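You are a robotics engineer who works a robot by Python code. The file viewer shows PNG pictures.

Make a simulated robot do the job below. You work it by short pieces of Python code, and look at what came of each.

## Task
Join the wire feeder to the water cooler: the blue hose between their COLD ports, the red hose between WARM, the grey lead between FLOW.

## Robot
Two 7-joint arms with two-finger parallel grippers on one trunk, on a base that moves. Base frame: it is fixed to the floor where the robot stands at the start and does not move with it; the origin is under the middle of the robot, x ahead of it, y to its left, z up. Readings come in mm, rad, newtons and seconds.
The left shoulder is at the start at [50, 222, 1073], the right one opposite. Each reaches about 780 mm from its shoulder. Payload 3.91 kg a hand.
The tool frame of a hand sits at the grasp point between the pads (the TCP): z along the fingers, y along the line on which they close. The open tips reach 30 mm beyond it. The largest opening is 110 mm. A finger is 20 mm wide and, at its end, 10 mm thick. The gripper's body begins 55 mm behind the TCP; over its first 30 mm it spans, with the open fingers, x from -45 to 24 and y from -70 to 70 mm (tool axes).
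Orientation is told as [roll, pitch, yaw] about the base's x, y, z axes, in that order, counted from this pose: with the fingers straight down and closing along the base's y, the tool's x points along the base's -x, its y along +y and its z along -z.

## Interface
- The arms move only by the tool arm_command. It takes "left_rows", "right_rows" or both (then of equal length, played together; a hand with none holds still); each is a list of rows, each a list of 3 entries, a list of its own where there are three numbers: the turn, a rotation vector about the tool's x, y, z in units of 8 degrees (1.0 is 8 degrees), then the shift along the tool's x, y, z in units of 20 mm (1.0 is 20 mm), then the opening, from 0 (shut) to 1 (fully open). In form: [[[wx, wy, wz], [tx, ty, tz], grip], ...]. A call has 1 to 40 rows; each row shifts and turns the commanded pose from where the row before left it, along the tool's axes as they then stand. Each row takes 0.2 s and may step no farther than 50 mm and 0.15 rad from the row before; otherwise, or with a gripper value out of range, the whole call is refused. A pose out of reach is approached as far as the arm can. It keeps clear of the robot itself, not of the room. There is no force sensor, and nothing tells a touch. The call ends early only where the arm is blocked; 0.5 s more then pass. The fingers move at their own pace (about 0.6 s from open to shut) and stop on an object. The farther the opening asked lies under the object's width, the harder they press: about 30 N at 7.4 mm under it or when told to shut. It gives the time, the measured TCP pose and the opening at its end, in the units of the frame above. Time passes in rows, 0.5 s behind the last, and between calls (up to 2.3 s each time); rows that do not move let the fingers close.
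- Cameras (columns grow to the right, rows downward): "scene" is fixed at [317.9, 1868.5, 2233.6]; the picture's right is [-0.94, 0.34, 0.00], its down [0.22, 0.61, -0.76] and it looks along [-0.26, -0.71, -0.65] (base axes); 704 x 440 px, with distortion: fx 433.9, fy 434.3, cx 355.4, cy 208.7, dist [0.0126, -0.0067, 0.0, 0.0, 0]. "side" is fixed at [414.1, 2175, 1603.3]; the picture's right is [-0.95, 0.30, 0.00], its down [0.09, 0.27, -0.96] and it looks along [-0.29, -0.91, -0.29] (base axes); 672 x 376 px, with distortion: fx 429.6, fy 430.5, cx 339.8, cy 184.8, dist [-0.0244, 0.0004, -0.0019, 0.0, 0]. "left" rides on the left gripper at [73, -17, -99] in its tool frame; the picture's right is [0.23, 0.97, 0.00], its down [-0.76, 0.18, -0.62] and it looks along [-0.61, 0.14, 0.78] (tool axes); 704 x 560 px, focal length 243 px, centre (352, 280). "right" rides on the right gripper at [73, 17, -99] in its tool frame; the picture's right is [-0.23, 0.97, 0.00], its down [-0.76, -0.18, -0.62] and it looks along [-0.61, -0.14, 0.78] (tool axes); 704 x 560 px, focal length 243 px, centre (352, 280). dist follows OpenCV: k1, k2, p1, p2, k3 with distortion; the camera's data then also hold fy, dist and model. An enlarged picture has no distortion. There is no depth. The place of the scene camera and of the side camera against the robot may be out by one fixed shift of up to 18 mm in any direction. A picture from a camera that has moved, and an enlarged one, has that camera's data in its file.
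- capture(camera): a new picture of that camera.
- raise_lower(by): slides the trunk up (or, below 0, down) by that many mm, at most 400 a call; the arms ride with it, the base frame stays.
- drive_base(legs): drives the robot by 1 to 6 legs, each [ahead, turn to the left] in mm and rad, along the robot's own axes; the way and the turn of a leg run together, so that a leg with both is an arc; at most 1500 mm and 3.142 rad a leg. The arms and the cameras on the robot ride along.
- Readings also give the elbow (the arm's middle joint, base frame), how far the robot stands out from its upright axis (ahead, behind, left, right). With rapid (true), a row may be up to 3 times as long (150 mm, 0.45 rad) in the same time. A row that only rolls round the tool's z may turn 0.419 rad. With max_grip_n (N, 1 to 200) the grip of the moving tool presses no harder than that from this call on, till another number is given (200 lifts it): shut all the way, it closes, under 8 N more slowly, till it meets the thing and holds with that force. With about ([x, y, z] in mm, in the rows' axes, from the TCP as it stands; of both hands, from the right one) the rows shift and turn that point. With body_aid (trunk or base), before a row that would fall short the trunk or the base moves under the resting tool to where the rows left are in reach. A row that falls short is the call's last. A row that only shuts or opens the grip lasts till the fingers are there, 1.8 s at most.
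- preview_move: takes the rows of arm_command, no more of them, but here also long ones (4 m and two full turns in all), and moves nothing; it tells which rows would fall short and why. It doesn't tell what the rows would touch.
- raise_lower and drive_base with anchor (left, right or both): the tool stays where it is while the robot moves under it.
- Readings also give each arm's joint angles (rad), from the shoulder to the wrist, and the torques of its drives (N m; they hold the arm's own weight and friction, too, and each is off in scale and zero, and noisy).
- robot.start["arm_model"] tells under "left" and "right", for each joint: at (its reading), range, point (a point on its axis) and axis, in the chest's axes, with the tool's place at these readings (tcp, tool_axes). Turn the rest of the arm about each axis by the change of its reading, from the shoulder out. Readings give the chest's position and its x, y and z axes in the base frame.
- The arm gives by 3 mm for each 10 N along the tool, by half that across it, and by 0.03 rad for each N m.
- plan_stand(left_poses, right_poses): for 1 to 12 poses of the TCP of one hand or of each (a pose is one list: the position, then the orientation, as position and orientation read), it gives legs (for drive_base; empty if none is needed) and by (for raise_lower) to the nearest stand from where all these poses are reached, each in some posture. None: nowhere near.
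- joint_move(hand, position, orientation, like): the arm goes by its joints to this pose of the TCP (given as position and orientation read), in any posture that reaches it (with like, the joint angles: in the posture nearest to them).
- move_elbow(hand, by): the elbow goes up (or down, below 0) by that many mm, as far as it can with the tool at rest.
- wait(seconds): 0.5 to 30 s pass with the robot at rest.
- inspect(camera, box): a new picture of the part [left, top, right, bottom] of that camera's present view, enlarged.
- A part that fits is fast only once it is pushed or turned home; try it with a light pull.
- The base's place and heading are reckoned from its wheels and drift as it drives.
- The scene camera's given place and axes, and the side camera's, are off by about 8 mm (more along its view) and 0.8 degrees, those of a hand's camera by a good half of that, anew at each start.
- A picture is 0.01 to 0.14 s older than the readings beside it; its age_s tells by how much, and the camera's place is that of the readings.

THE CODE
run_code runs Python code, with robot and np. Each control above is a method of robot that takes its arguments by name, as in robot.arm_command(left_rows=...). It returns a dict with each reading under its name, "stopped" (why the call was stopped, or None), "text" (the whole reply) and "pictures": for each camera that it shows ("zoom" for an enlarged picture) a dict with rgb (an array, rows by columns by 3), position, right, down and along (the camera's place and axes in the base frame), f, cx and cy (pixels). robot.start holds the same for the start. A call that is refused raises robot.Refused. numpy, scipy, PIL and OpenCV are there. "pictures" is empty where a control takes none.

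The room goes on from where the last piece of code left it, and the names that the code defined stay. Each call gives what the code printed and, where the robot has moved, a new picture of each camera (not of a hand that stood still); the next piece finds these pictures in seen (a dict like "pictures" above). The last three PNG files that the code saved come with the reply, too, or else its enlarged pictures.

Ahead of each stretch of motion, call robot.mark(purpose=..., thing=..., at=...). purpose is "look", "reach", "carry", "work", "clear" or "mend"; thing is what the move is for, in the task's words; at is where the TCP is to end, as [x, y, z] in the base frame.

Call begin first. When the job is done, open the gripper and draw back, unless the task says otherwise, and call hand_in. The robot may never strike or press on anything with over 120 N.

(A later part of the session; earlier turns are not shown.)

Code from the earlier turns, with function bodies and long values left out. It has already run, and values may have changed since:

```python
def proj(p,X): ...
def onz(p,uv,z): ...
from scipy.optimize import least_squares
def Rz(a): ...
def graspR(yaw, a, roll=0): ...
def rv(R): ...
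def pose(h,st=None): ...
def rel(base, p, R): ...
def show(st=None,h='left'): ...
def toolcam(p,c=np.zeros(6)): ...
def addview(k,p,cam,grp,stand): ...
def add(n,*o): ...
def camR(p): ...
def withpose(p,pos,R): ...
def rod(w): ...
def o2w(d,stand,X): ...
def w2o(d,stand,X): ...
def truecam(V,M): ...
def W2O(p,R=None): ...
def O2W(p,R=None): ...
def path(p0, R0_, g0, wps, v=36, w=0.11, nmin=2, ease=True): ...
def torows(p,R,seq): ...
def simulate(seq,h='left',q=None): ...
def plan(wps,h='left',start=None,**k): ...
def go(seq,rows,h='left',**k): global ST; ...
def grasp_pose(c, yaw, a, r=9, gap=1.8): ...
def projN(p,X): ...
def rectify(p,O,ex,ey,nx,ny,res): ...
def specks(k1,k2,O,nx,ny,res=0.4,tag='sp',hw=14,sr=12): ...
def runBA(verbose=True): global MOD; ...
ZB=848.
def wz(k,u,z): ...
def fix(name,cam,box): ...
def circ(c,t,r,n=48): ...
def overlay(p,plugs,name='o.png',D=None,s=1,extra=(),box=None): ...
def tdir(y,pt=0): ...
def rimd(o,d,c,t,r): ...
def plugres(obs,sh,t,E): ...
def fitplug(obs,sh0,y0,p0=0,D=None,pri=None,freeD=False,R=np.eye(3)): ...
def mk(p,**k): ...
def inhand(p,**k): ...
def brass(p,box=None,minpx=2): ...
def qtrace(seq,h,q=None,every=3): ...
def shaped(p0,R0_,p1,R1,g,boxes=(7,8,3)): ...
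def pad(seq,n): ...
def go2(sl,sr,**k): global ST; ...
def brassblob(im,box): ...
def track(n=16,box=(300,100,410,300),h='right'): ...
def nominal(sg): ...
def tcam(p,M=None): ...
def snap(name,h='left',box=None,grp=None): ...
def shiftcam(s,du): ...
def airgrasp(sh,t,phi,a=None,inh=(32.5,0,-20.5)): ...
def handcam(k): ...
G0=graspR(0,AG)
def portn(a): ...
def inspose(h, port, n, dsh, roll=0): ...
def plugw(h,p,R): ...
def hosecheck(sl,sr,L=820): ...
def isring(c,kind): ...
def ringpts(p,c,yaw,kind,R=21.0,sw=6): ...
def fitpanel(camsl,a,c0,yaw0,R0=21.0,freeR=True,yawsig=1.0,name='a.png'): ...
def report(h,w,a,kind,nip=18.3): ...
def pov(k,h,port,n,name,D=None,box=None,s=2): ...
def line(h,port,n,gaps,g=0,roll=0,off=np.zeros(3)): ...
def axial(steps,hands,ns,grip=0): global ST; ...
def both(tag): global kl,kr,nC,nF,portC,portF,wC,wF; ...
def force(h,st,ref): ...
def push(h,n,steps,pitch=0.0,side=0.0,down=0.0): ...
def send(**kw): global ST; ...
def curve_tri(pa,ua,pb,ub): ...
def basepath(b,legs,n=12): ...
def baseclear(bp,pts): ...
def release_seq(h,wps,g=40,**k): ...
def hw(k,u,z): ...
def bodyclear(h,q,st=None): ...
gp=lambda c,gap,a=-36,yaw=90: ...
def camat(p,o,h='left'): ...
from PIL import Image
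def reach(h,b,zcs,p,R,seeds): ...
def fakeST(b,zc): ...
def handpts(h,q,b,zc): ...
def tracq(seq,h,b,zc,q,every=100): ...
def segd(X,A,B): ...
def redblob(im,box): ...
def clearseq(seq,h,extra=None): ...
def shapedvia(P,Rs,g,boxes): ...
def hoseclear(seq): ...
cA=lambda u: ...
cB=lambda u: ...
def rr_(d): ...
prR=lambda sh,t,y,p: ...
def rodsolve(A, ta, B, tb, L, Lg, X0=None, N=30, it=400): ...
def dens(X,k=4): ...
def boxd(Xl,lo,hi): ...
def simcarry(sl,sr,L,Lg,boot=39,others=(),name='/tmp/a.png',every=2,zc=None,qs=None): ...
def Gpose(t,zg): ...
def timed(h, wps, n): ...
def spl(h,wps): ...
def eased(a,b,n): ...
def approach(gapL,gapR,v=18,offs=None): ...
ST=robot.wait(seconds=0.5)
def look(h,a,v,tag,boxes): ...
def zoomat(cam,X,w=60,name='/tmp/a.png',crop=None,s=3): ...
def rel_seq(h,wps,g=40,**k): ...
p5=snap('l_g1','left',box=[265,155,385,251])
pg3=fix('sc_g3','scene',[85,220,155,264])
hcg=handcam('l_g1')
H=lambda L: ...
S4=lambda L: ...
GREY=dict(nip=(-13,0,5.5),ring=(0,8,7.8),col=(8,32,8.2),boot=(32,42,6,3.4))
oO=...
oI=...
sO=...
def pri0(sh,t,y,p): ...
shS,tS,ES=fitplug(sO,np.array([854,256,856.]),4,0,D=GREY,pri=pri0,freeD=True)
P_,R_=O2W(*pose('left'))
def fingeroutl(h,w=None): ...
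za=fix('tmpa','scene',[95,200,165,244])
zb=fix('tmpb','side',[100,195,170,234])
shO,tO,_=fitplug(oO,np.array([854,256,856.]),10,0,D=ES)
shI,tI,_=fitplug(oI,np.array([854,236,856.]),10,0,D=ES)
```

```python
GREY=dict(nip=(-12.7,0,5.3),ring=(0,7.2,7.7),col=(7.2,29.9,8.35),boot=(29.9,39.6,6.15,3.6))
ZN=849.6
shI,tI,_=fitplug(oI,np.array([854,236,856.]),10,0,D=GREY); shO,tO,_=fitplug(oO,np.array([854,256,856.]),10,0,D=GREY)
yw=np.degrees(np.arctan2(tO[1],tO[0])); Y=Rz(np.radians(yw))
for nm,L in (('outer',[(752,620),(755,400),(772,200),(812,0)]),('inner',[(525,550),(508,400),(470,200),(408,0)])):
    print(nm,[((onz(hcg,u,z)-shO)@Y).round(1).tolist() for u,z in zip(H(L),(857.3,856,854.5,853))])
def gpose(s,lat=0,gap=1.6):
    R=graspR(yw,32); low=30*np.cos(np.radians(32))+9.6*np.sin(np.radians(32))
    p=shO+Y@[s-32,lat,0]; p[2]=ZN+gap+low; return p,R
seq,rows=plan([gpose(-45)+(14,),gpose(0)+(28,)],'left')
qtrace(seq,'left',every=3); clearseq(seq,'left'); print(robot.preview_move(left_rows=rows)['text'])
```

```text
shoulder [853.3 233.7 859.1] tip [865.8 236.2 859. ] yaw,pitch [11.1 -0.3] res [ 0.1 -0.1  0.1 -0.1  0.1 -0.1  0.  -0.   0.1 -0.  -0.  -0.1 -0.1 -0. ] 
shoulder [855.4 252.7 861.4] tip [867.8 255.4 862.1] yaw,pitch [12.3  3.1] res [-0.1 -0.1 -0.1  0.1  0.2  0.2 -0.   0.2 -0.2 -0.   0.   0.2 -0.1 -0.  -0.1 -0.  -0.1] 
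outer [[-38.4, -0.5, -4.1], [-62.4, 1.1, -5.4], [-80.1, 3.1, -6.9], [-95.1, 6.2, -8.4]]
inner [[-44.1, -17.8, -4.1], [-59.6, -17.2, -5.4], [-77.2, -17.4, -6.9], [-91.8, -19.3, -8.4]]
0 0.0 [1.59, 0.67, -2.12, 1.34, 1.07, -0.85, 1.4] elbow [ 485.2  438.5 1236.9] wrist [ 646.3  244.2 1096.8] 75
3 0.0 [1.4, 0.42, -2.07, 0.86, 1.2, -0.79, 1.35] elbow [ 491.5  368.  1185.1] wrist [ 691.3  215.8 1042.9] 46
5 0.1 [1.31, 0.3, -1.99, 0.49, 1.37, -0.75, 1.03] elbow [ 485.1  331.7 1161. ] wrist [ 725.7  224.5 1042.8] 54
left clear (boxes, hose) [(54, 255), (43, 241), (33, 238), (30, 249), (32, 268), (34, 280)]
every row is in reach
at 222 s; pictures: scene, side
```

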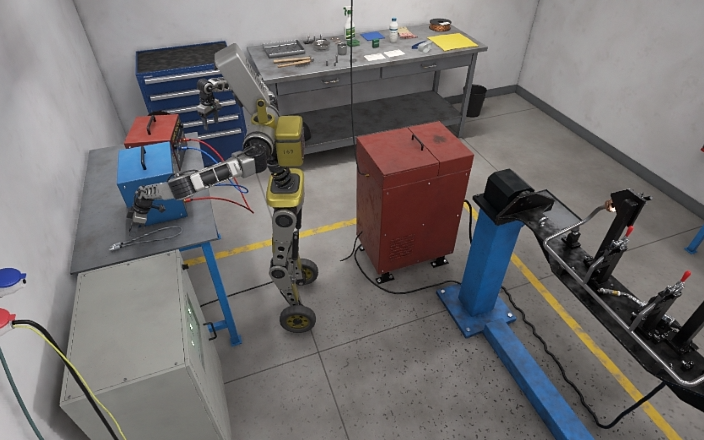

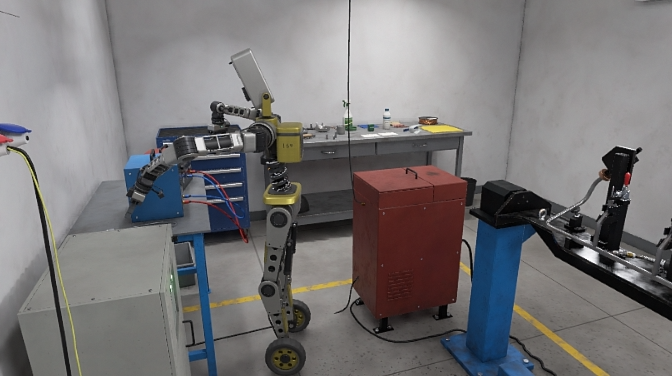

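```python
p_,R_=gpose(-56,5.4); wp=p_+[0,0,13]
seq,rows=plan([(wp,R_,18)],'left',v=22); print(len(seq),wp)
robot.mark(purpose='reach',thing='plug of the grey lead',at=[round(float(x)) for x in gpose(0)[0]])
go(seq,rows,'left')
p6=snap('l_g2','left',box=[265,175,415,295]); Image.fromarray(p6['rgb']).resize((1408,1120),Image.BICUBIC).save('/tmp/a.png')
za=fix('sc_g4','scene',[90,218,160,262]); P_,R_=O2W(*pose('left')); c=proj(za,P_+R_@[0,0,30]+[35,0,0])
bx4=(int(c[0]-160),int(c[1]-100),int(c[0]+160),int(c[1]+100)); overlay(za,[],'/tmp/b.png',s=4,box=bx4,extra=[f+[-3.3,0,-1.6] for f in fingeroutl('left')])
```

```text
5 [768.3 239.3 894.7]
t 223.2 stopped None | pos [764.6, 233.0, 897.2] ori [0.001, -0.557, 0.212] w 18.2 | q [1.454, 0.508, -2.073, 1.072, 1.103, -0.864, 1.473] elbow [490.2, 388.3, 1201.9] | base [81.5, 159.7, -0.326] chest [77.7, 156.2, 1242.9]
   err [-0.4 -1.4  2.5] [0.001, 0.002, 0.001] world [767.9 237.9 897.2]
at 223 s; pictures: scene, left, side, a.png, b.png
```

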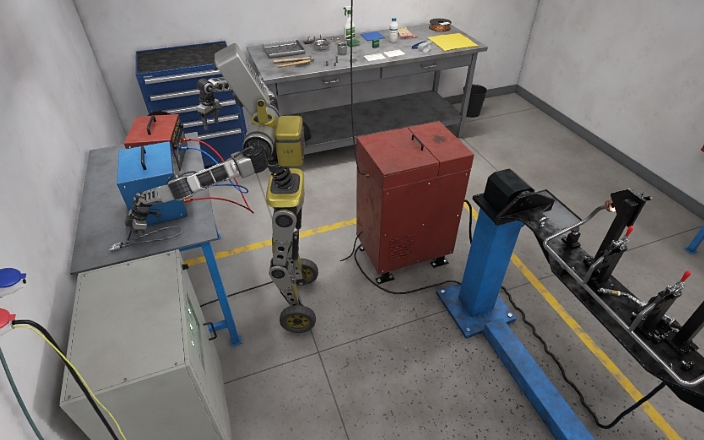

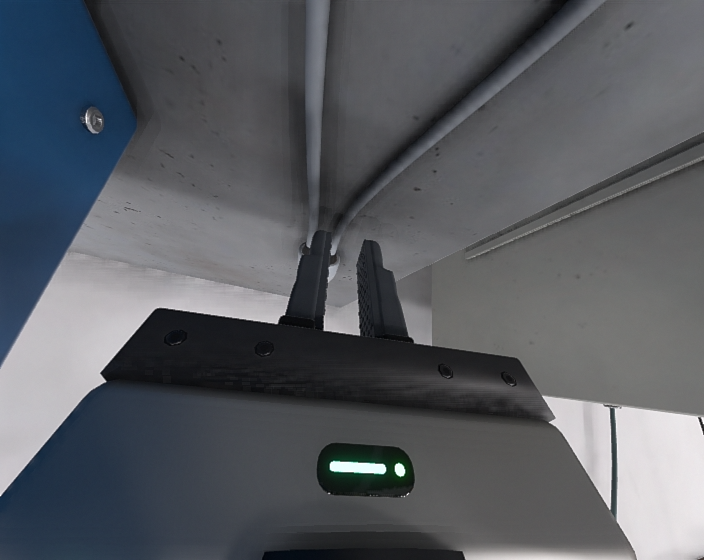

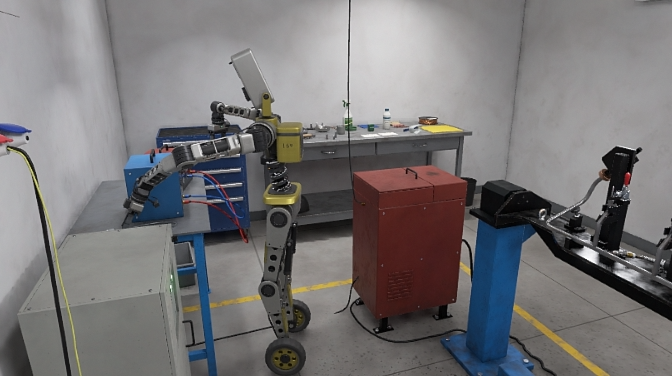

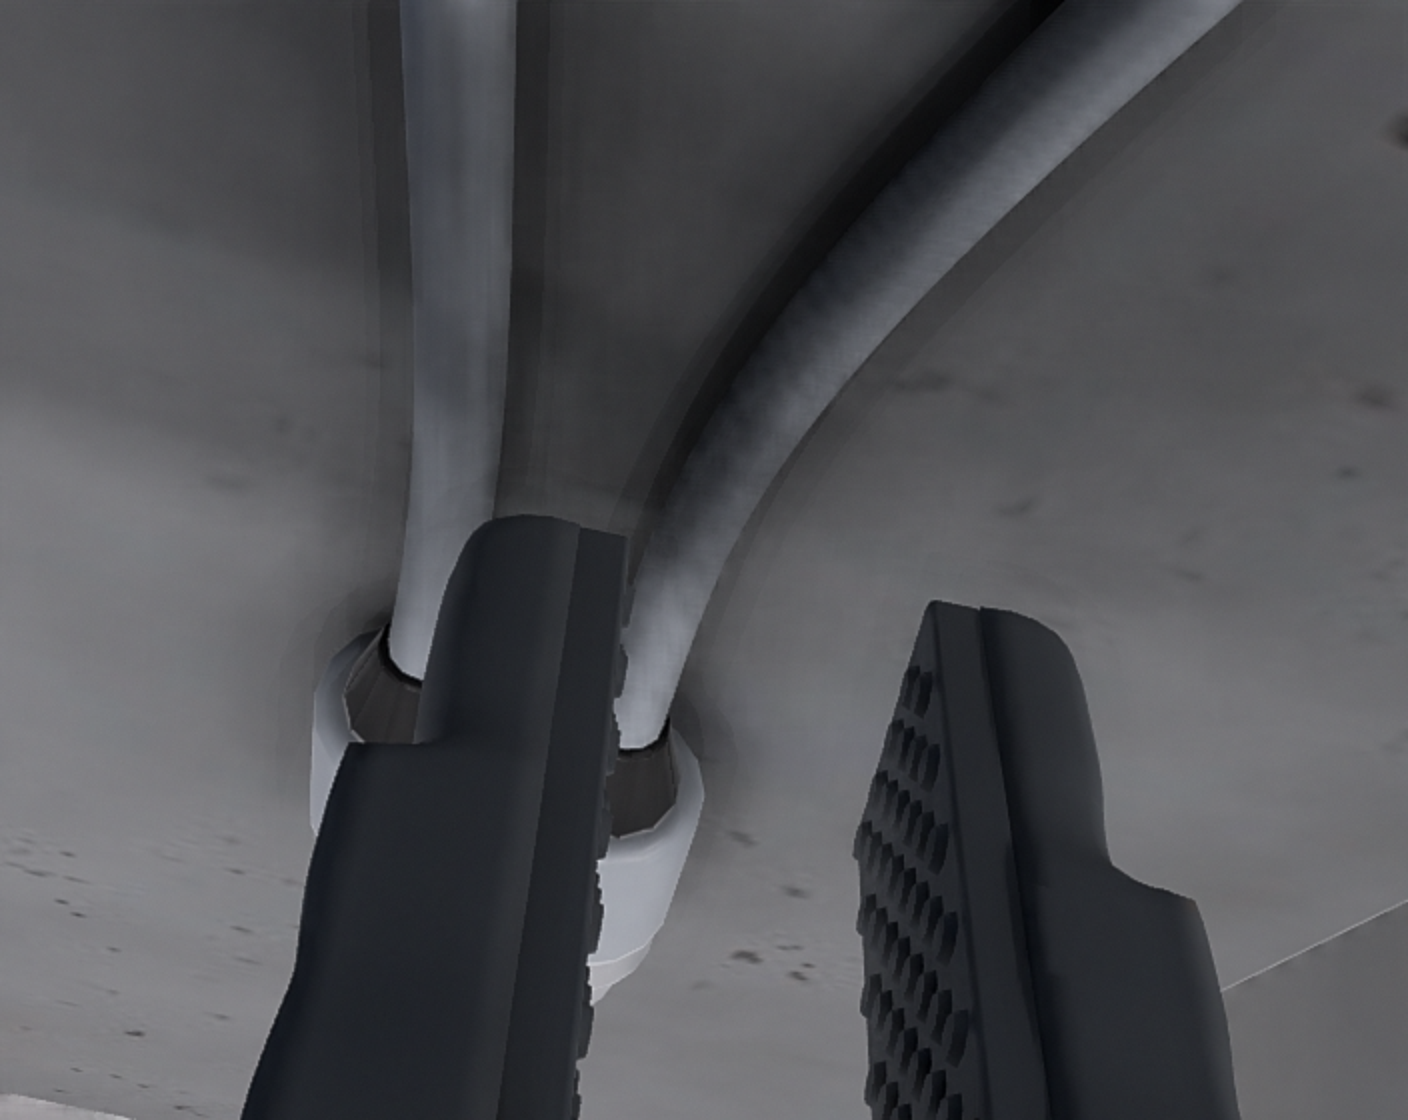

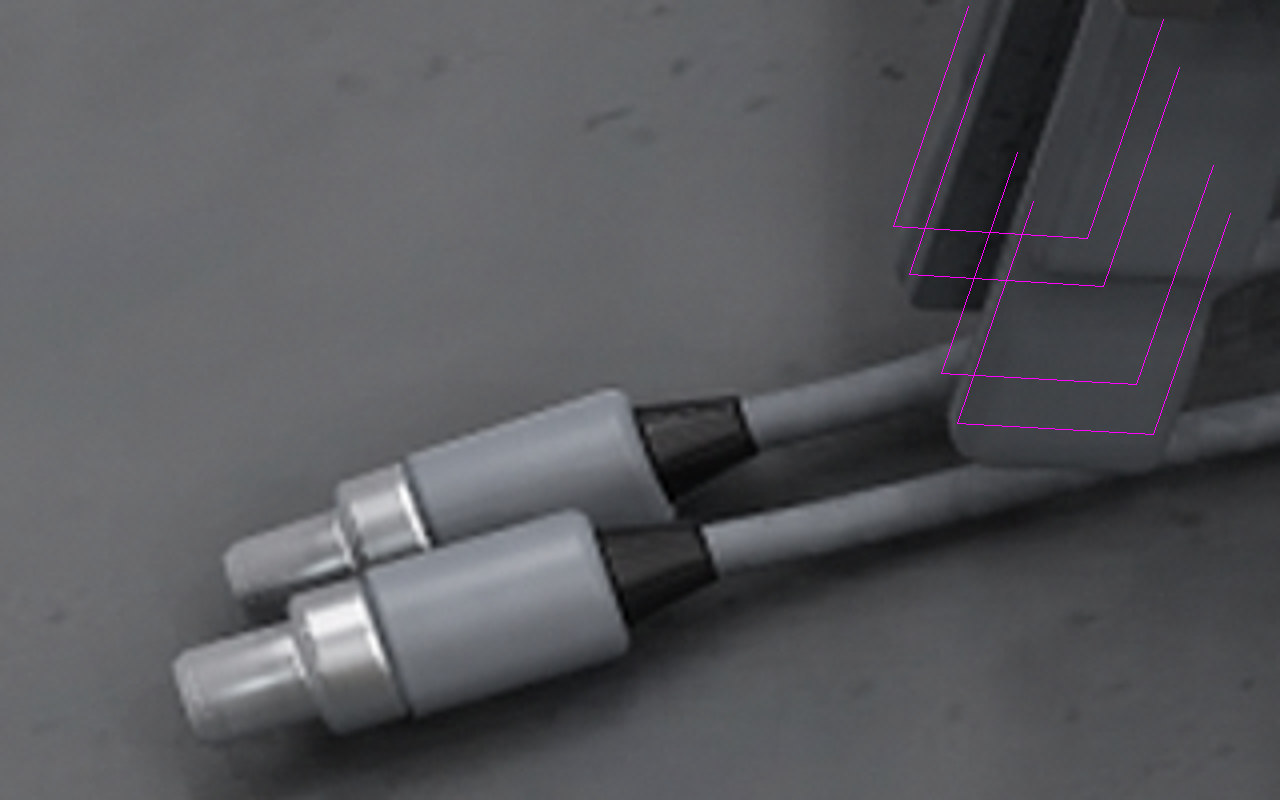

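```python
zb=fix('sd_g4','side',[95,205,165,244]); c=proj(zb,P_+R_@[0,0,10]); bx5=(int(c[0]-100),int(c[1]-70),int(c[0]+100),int(c[1]+70))
overlay(zb,[],'/tmp/a.png',s=5,box=bx5,extra=[f+[-3.3,0,-4.5] for f in fingeroutl('left')])
hcg2=handcam('l_g2')
def moved(p,d): return withpose(p,np.array(p['position'])+d,camR(p))
S5=lambda L:[(bx4[0]+(u[0]+.5)/4-.5,bx4[1]+(u[1]+.5)/4-.5) for u in L]
oO2=dict(s_col=H([(690,850),(668,915)]),f_col=H([(605,962),(635,952)]),f_ring=H([(615,984),(640,963)]),r_boot=H([(635,760),(668,735)]),f_boot=H([(620,836),(655,826),(678,790)]))
oI2=dict(s_col=H([(313,720),(310,800)]),r_boot=H([(378,655),(400,682)]),f_boot=H([(344,695),(355,735)]))
oO1=dict(s_col=H([(861,730),(865,860),(664,760),(675,860)]),f_ring=H([(815,983),(845,962)]),f_col=H([(810,944),(845,925)]),f_nip=H([(800,1035),(822,1025)]),s_nip=H([(838,985)]),r_boot=H([(752,673),(720,657),(790,654)]),f_boot=H([(762,771),(725,766),(800,762)]))
oI1=dict(s_col=H([(443,690),(470,790),(650,660),(660,760)]),f_ring=H([(545,908)]),f_col=H([(570,875),(520,866)]),s_nip=H([(534,915)]),r_boot=H([(525,600),(490,585),(562,583)]),f_boot=H([(535,700),(497,690),(577,692)]))
scO=dict(s_nip=S5([(240,635),(270,730)]),s_ring=S5([(330,586),(370,727)]),s_col=S5([(460,542),(520,689)]),F_nip=S5([(189,700)]),R_boot=S5([(709,550)]),R_col=S5([(609,577)]),F_col=S5([(386,642)]))
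scI=dict(s_nip=S5([(290,525)]),s_ring=S5([(370,469)]),s_col=S5([(510,420)]),R_boot=S5([(749,421)]),R_col=S5([(651,452)]))
def unp(v):
    x=v[16:]; E=dict(nip=(x[0],0,x[1]),ring=(0,x[2],x[3]),col=(x[2],x[4],x[5]),boot=(x[4],x[6],x[7],x[8]))
    return (v[0:3],tdir(v[3],v[4])),(v[5:8],tdir(v[8],v[9])),v[10:13],v[13:16],E
d0=np.array([-12.7,5.3,7.2,7.7,29.9,8.35,39.6,6.15,3.6])
def resj(v):
    O,I,d1,d2,E=unp(v); r=[]
    for cam,a,b,sg in ((moved(hcg,d1),oO1,oI1,0.15),(moved(hcg2,d2),oO2,oI2,0.15),(za,scO,scI,0.3)):
        r+=list(np.array(plugres(mk(cam,**a),*O,E)+plugres(mk(cam,**b),*I,E))/sg)
    for sh,t in (O,I): r.append((min((sh-8*t)[2],(sh-28*t)[2])-E['col'][2]-ZB)/0.5)
    return np.r_[r,(d1-[-3.3,0,-1.8])/[0.7,1.5,1.0],(d2-[-3.3,0,-4.5])/[0.7,2,1.5],(v[16:]-d0)/0.7]
s=least_squares(resj,np.r_[853,253,858,12,3,850,235,856,11,0,-3,0,-2,-3,0,-4,d0],loss='soft_l1',f_scale=2)
O,I,d1,d2,EG=unp(s.x); print('outer',O[0],s.x[3:5],'inner',I[0],s.x[8:10],'d1',d1,'d2',d2,{k:np.round(v,2).tolist() for k,v in EG.items()},s.cost)
yw=s.x[3]; Y=Rz(np.radians(yw)); hm=moved(hcg2,d2)
for nm,L in (('outer',[(650,680),(700,520),(790,390),(900,250),(1020,130)]),('inner',[(440,580),(452,450),(460,300),(462,150)])):
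    print(nm,[((onz(hm,u,z)-O[0])@Y).round(1).tolist() for u,z in zip(H(L),(855.3,853.8,852.3,851.3,851))])
Pt=P_+d2; print('finger corners',[((Pt+R_@[x,y,30]-[O[0][0],O[0][1],ZB])@Y).round(1).tolist() for x,y in ((9.6,-9.1),(9.6,-18.5),(-9.6,-9.1),(9.6,9.1))])
```

```text
outer [854.8 256.7 858. ] [12.6  4.3] inner [851.2 237.4 856.2] [11.4  0.2] d1 [-3.9  3.7 -1.7] d2 [-3.1  4.6 -2.8] {'nip': [-12.26, 0.0, 5.32], 'ring': [0.0, 7.05, 8.05], 'col': [7.05, 29.22, 8.44], 'boot': [29.22, 39.1, 5.87, 3.54]} 20.33131567785138
outer [[-47.6, 0.7, -2.7], [-70.6, 0.9, -4.2], [-86.1, 4.3, -5.7], [-100.8, 8.0, -6.7], [-112.5, 11.9, -7.0]]
inner [[-57.2, -16.6, -2.7], [-73.0, -16.8, -4.2], [-88.0, -17.3, -5.7], [-100.9, -18.1, -6.7]]
finger corners [[-83.3, -3.3, 15.8], [-83.4, -12.7, 15.8], [-67.0, -3.4, 26.0], [-83.2, 14.9, 15.9]]
at 223 s; pictures: a.png
```

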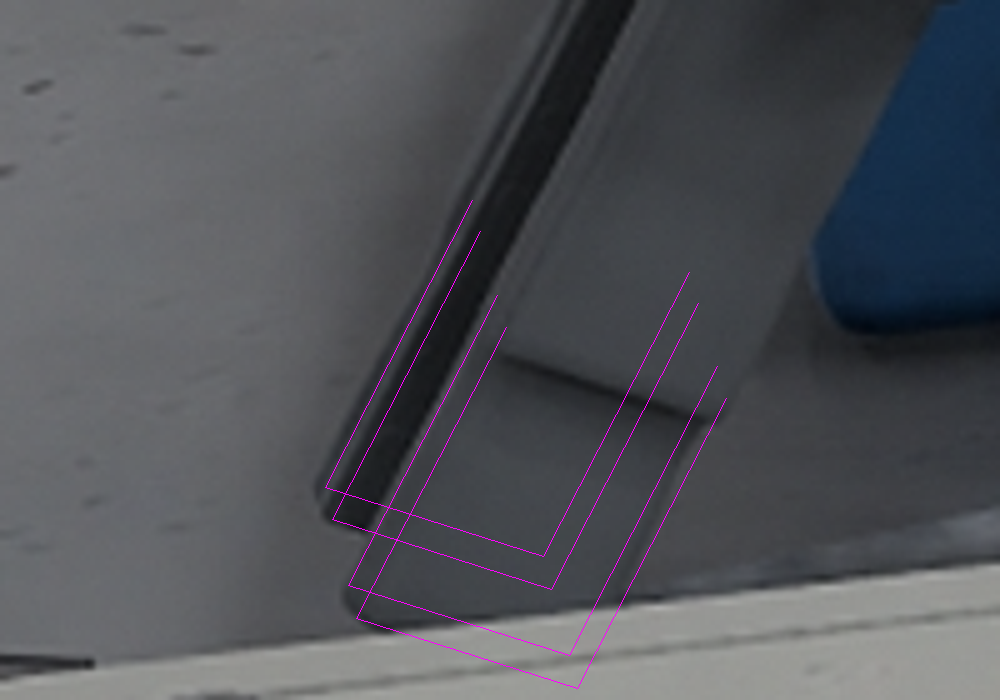

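```python
def relseq(h,steps,Yw):
    p,R=pose(h); Yo=W2O(np.zeros(3),Yw)[1]; out=[]
    for ds,dl,dz,g in steps: p=p+Yo@[ds,dl,dz]; out.append((p,R,g))
    return out
seq=relseq('left',[(0,0.3,-6,18),(1,0.1,-5.5,18),(1,0,-2.4,18),(2,0,0,18),(5,-1.5,0,32),(8,-2.2,0,46),(8,-2.2,0,58),(4,-0.3,0,64),(0,0,0,64)],Y)
go(seq,torows(*pose('left'),seq),'left')
p7=snap('l_g3','left',box=[250,185,400,305]); Image.fromarray(p7['rgb']).resize((1408,1120),Image.BICUBIC).save('/tmp/a.png')
za=fix('sc_g5','scene',[90,218,160,262]); Image.fromarray(za['rgb']).crop(bx4).resize((1280,800),Image.BICUBIC).save('/tmp/b.png')
```

```text
t 225.2 stopped None | pos [794.2, 235.3, 881.1] ori [-0.002, -0.559, 0.215] w 64.2 | q [1.381, 0.405, -2.054, 0.796, 1.225, -0.787, 1.29] elbow [488.7, 358.4, 1180.0] | base [81.5, 159.7, -0.326] chest [77.7, 156.1, 1242.9]
   err [ 0.   1.7 -2.2] [-0.002, -0.002, 0.001] world [797.5 240.3 881.1]
at 225 s; pictures: scene, left, side, a.png, b.png
```

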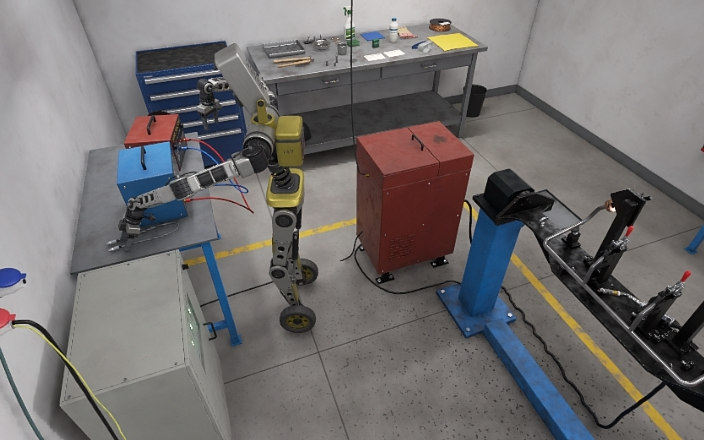

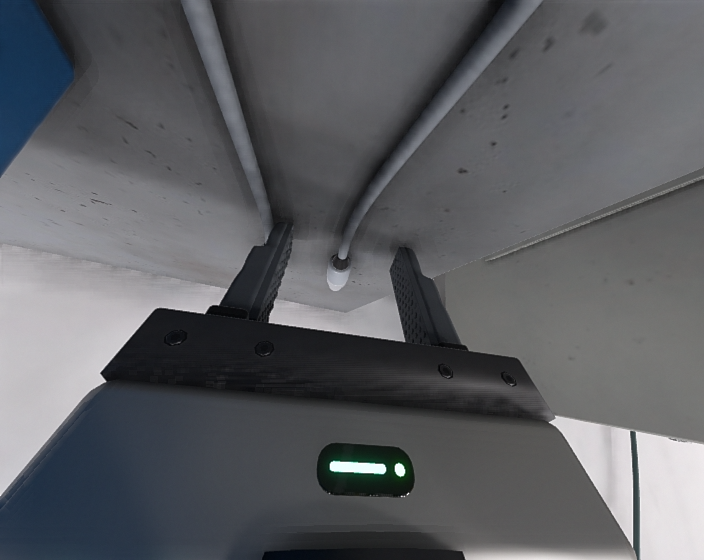

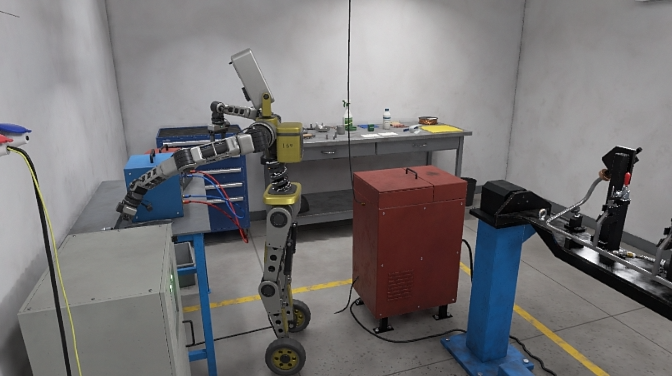

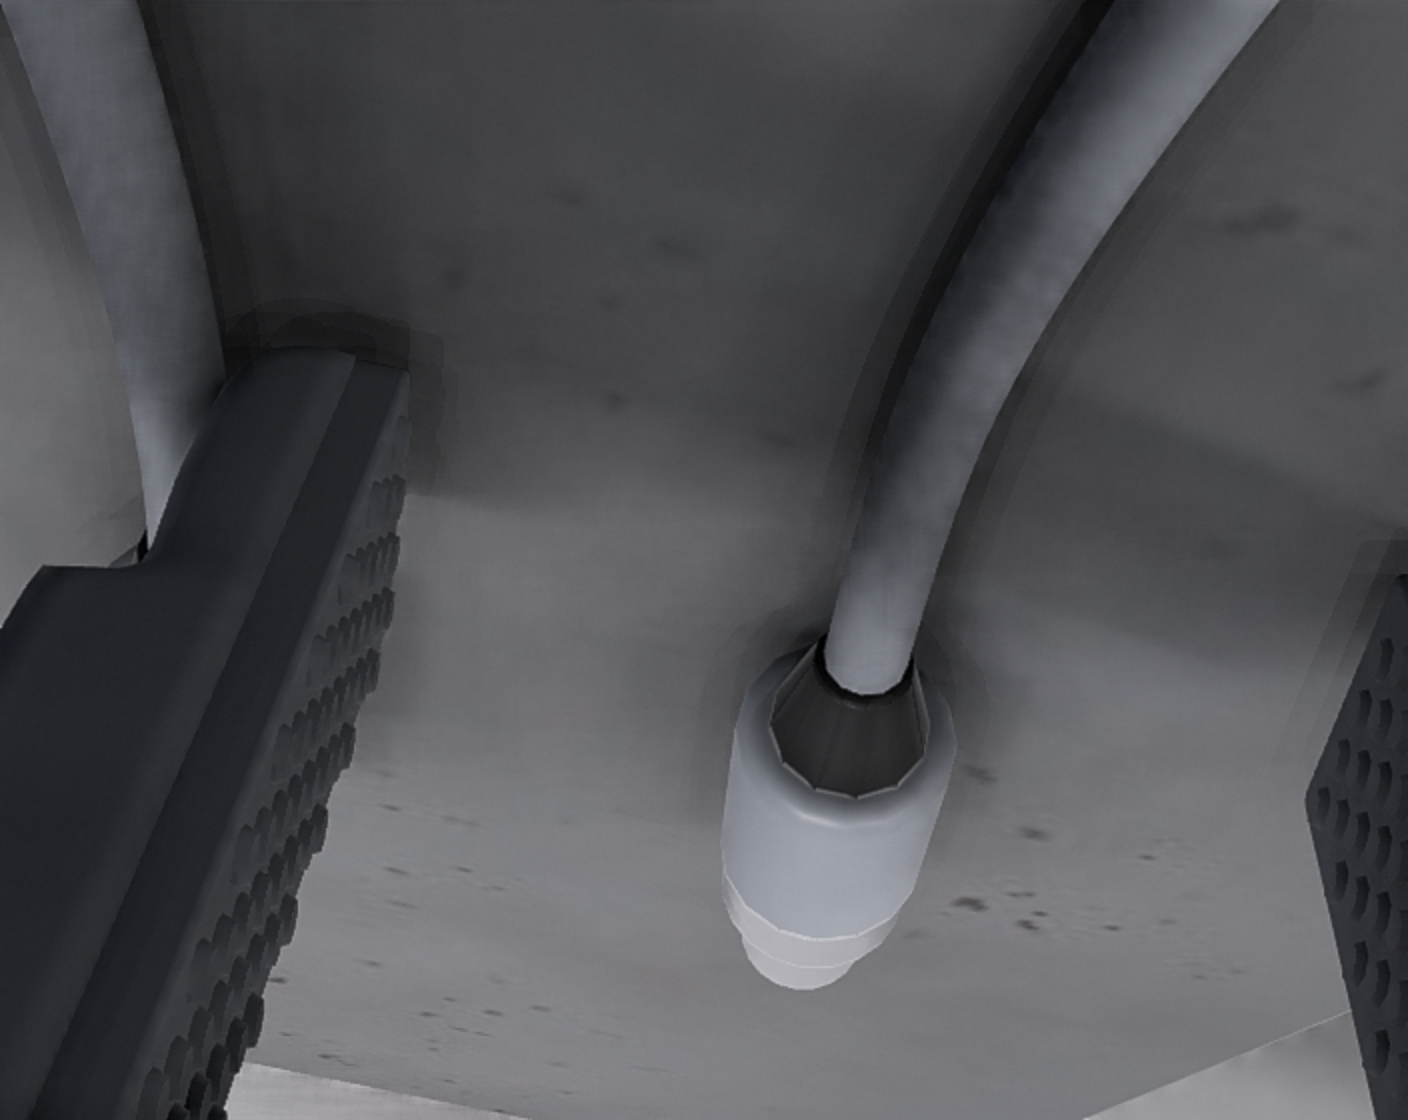

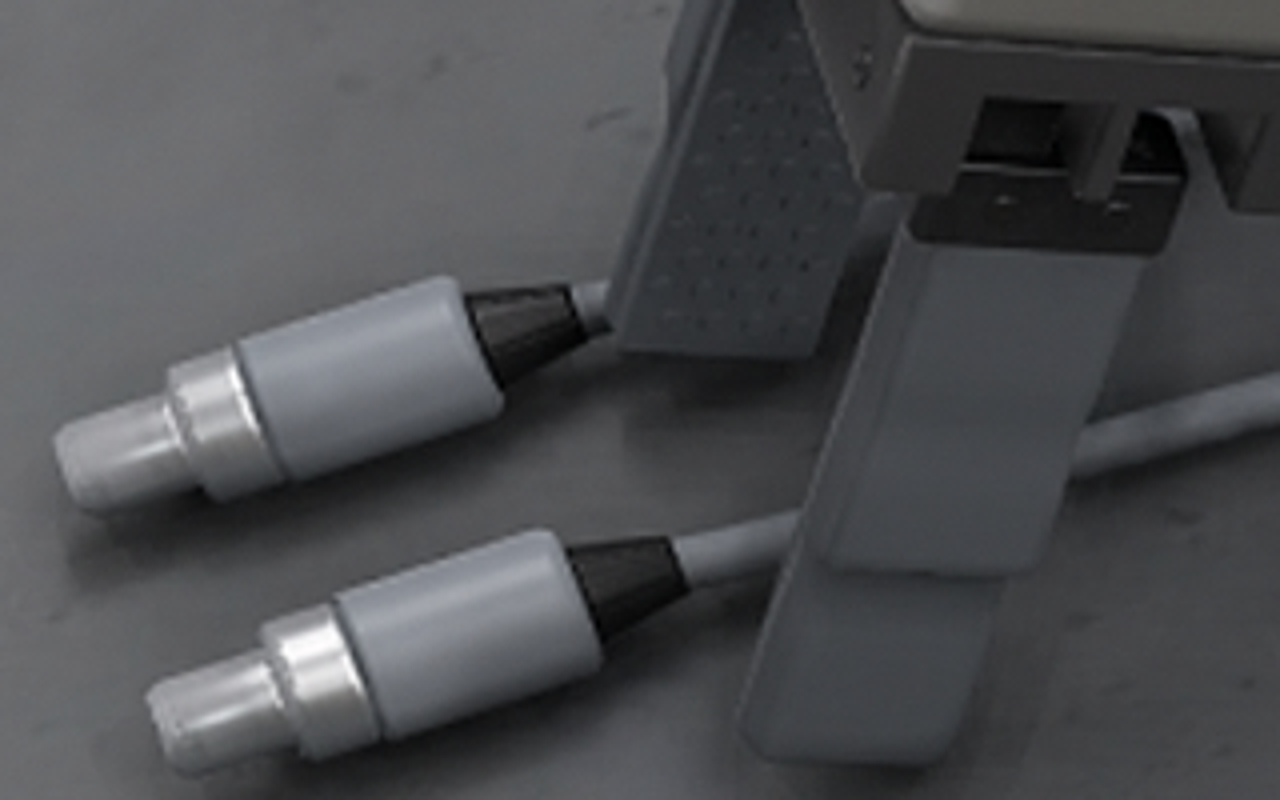

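```python
hcg3=handcam('l_g3'); P_,R_=O2W(*pose('left'))
oO3=dict(s_col=H([(730,770),(723,850),(945,795),(920,875)]),f_col=H([(820,940),(765,920),(875,928)]),f_ring=H([(815,967),(760,948),(875,948)]),f_nip=H([(805,990),(765,977),(838,977)]),r_boot=H([(865,706),(825,688),(908,688)]),f_boot=H([(840,797),(785,765),(900,785),(772,725),(928,740)]))
scO3=dict(s_nip=S5([(210,664),(245,762)]),s_ring=S5([(300,612),(345,752)]),s_col=S5([(430,565),(490,708)]),F_nip=S5([(163,733)]),R_boot=S5([(680,564)]),R_col=S5([(582,596)]),F_col=S5([(358,668)]))
def res3(v):
    sh,t=v[:3],tdir(v[3],v[4]); d=v[5:8]
    r=list(np.array(plugres(mk(moved(hcg3,d),**oO3),sh,t,EG))/0.15)+list(np.array(plugres(mk(za,**scO3),sh,t,EG))/0.3)
    return np.r_[r,(min((sh-8*t)[2],(sh-28*t)[2])-EG['col'][2]-ZB)/0.4,(d-[-3.3,3,-0.8])/[0.8,1.5,1.0]]
s=least_squares(res3,np.r_[856,257,857,13,2,-3,3,-1],loss='soft_l1',f_scale=2); print(s.x,s.cost)
shg,tg,d3=s.x[:3],tdir(*s.x[3:5]),s.x[5:8]; G=R_@G0.T; print('in G',G.T@(shg-P_-d3),(G.T@tg).round(3).tolist(),'lowest corner',(P_+d3+R_@[9.6,0,30])[2]-ZB)
overlay(moved(hcg3,d3),[(shg,tg)],'/tmp/a.png',D=EG,s=2); overlay(za,[(shg,tg)],'/tmp/b.png',D=EG,s=4,box=bx4,extra=[f+d3 for f in fingeroutl('left')])
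```

```text
[857.  260.8 858.4  16.2   4.5  -3.7   4.   -0.1] 8.329554171499353
in G [ 65.3   2.5 -22.6] [0.995, 0.066, 0.078] lowest corner 2.462987642898952
at 225 s; pictures: a.png, b.png
```

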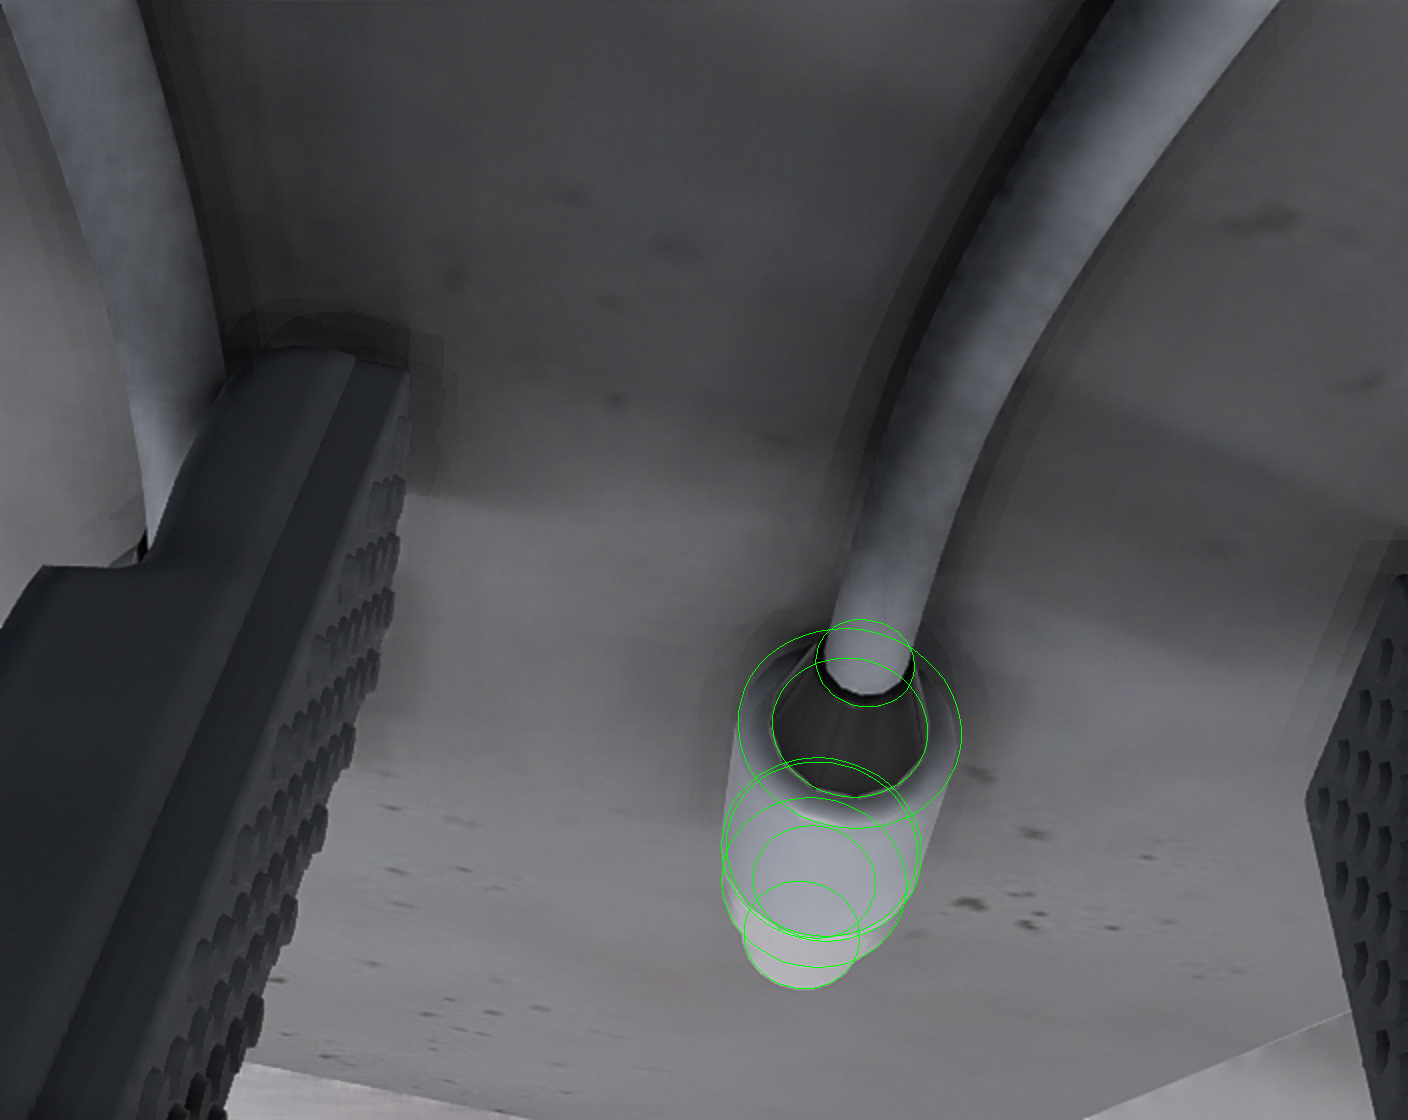

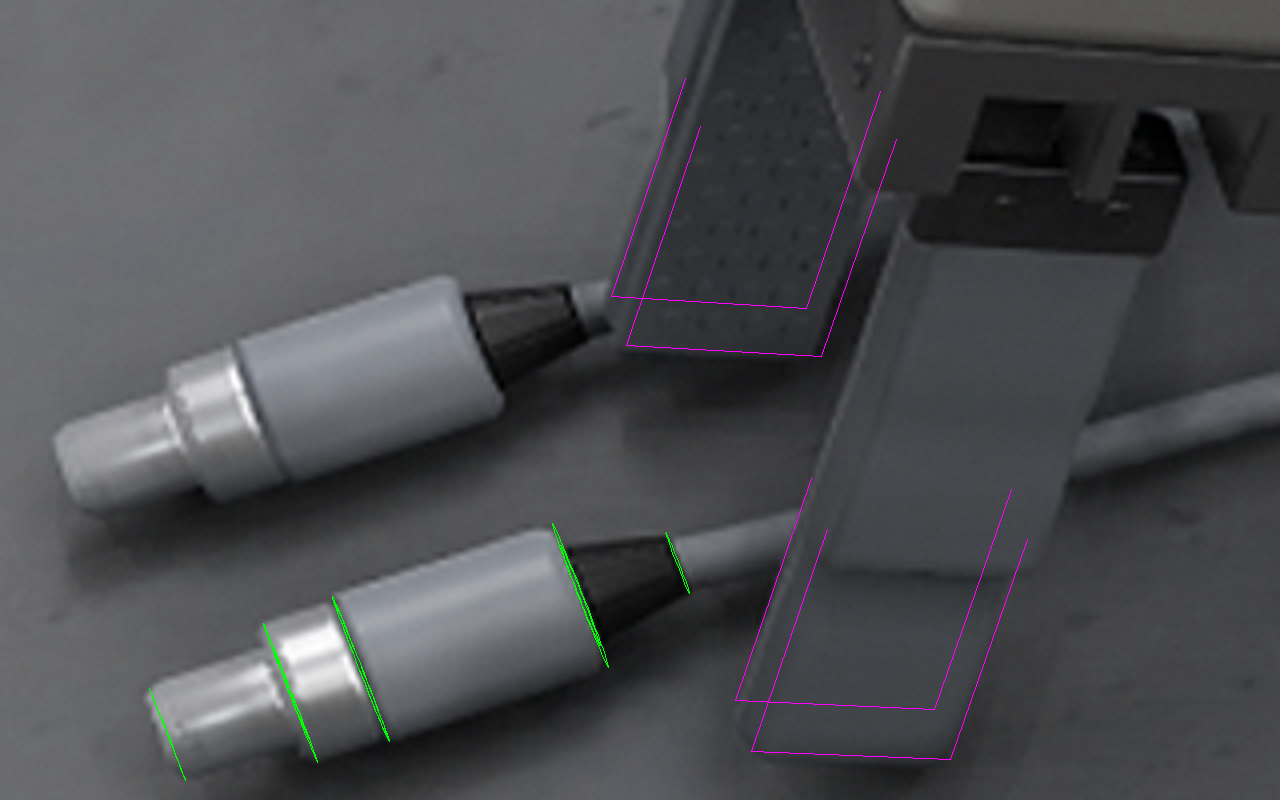

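```python
Rn=graspR(14.5,35.5); Gn=Rn@G0.T
ptrue=shg-Gn@[32.5,0,-22]; yv=Gn[:,1]; cc=shg-20*tg; ptrue=ptrue+yv*((cc-ptrue)@yv)
ptrue[2]=ZB+1.7-(Rn@[9.6,0,30])[2]
print('in hand to be',Gn.T@(shg-ptrue),(Gn.T@tg).round(3).tolist())
tp,tR=W2O(ptrue-d3,Rn); p,R=pose('left')
seq=[(p+(tp-p)*u,R@rod(rv(R.T@tR)*u),g) for u,g in ((0.08,46),(0.3,34),(0.6,30),(0.87,28),(1,28),(1,28),(1,21),(1,0),(1,0))]
qtrace(seq,'left',every=2); clearseq(seq[4:5],'left'); r=robot.preview_move(left_rows=torows(p,R,seq)); print(r['text'])
if 'every row is in reach' in r['text']:
    go(seq,torows(p,R,seq),'left')
    p7=snap('l_g4','left',box=[285,205,405,301]); Image.fromarray(p7['rgb']).resize((1408,1120),Image.BICUBIC).save('/tmp/a.png')
    za=fix('sc_g6','scene',[90,218,160,262]); Image.fromarray(za['rgb']).crop(bx4).resize((1280,800),Image.BICUBIC).save('/tmp/b.png')
```

```text
in hand to be [ 32.4   0.6 -23.3] [0.999, 0.03, 0.017]
0 0.0 [1.37, 0.4, -2.05, 0.78, 1.23, -0.78, 1.29] elbow [ 490.5  361.2 1179. ] wrist [ 700.7  219.  1041.6] 49
2 0.0 [1.34, 0.34, -2.04, 0.64, 1.25, -0.75, 1.23] elbow [ 488.   345.4 1168.7] wrist [ 712.4  219.6 1037.6] 50
4 0.3 [1.3, 0.29, -2.02, 0.49, 1.28, -0.73, 1.16] elbow [ 484.1  329.  1158.2] wrist [ 721.2  220.2 1034.5] 50
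6 0.3 [1.3, 0.29, -2.02, 0.49, 1.28, -0.73, 1.16] elbow [ 484.1  329.  1158.2] wrist [ 721.2  220.2 1034.5] 50
8 0.3 [1.3, 0.29, -2.02, 0.49, 1.28, -0.73, 1.16] elbow [ 484.1  329.  1158.2] wrist [ 721.2  220.2 1034.5] 50
left clear (boxes, hose) [(31, 280)]
every row is in reach
t 227.5 stopped None | pos [824.9, 242.6, 879.9] ori [0.005, -0.62, 0.246] w 15.3 | q [1.302, 0.284, -2.004, 0.492, 1.267, -0.738, 1.159] elbow [482.7, 325.8, 1157.3] | base [81.5, 159.7, -0.326] chest [77.7, 156.2, 1242.9]
   err [-0.1 -0.1  0.1] [0.004, 0.001, -0.001] world [828.2 247.7 879.9]
at 228 s; pictures: scene, left, side, a.png, b.png
```

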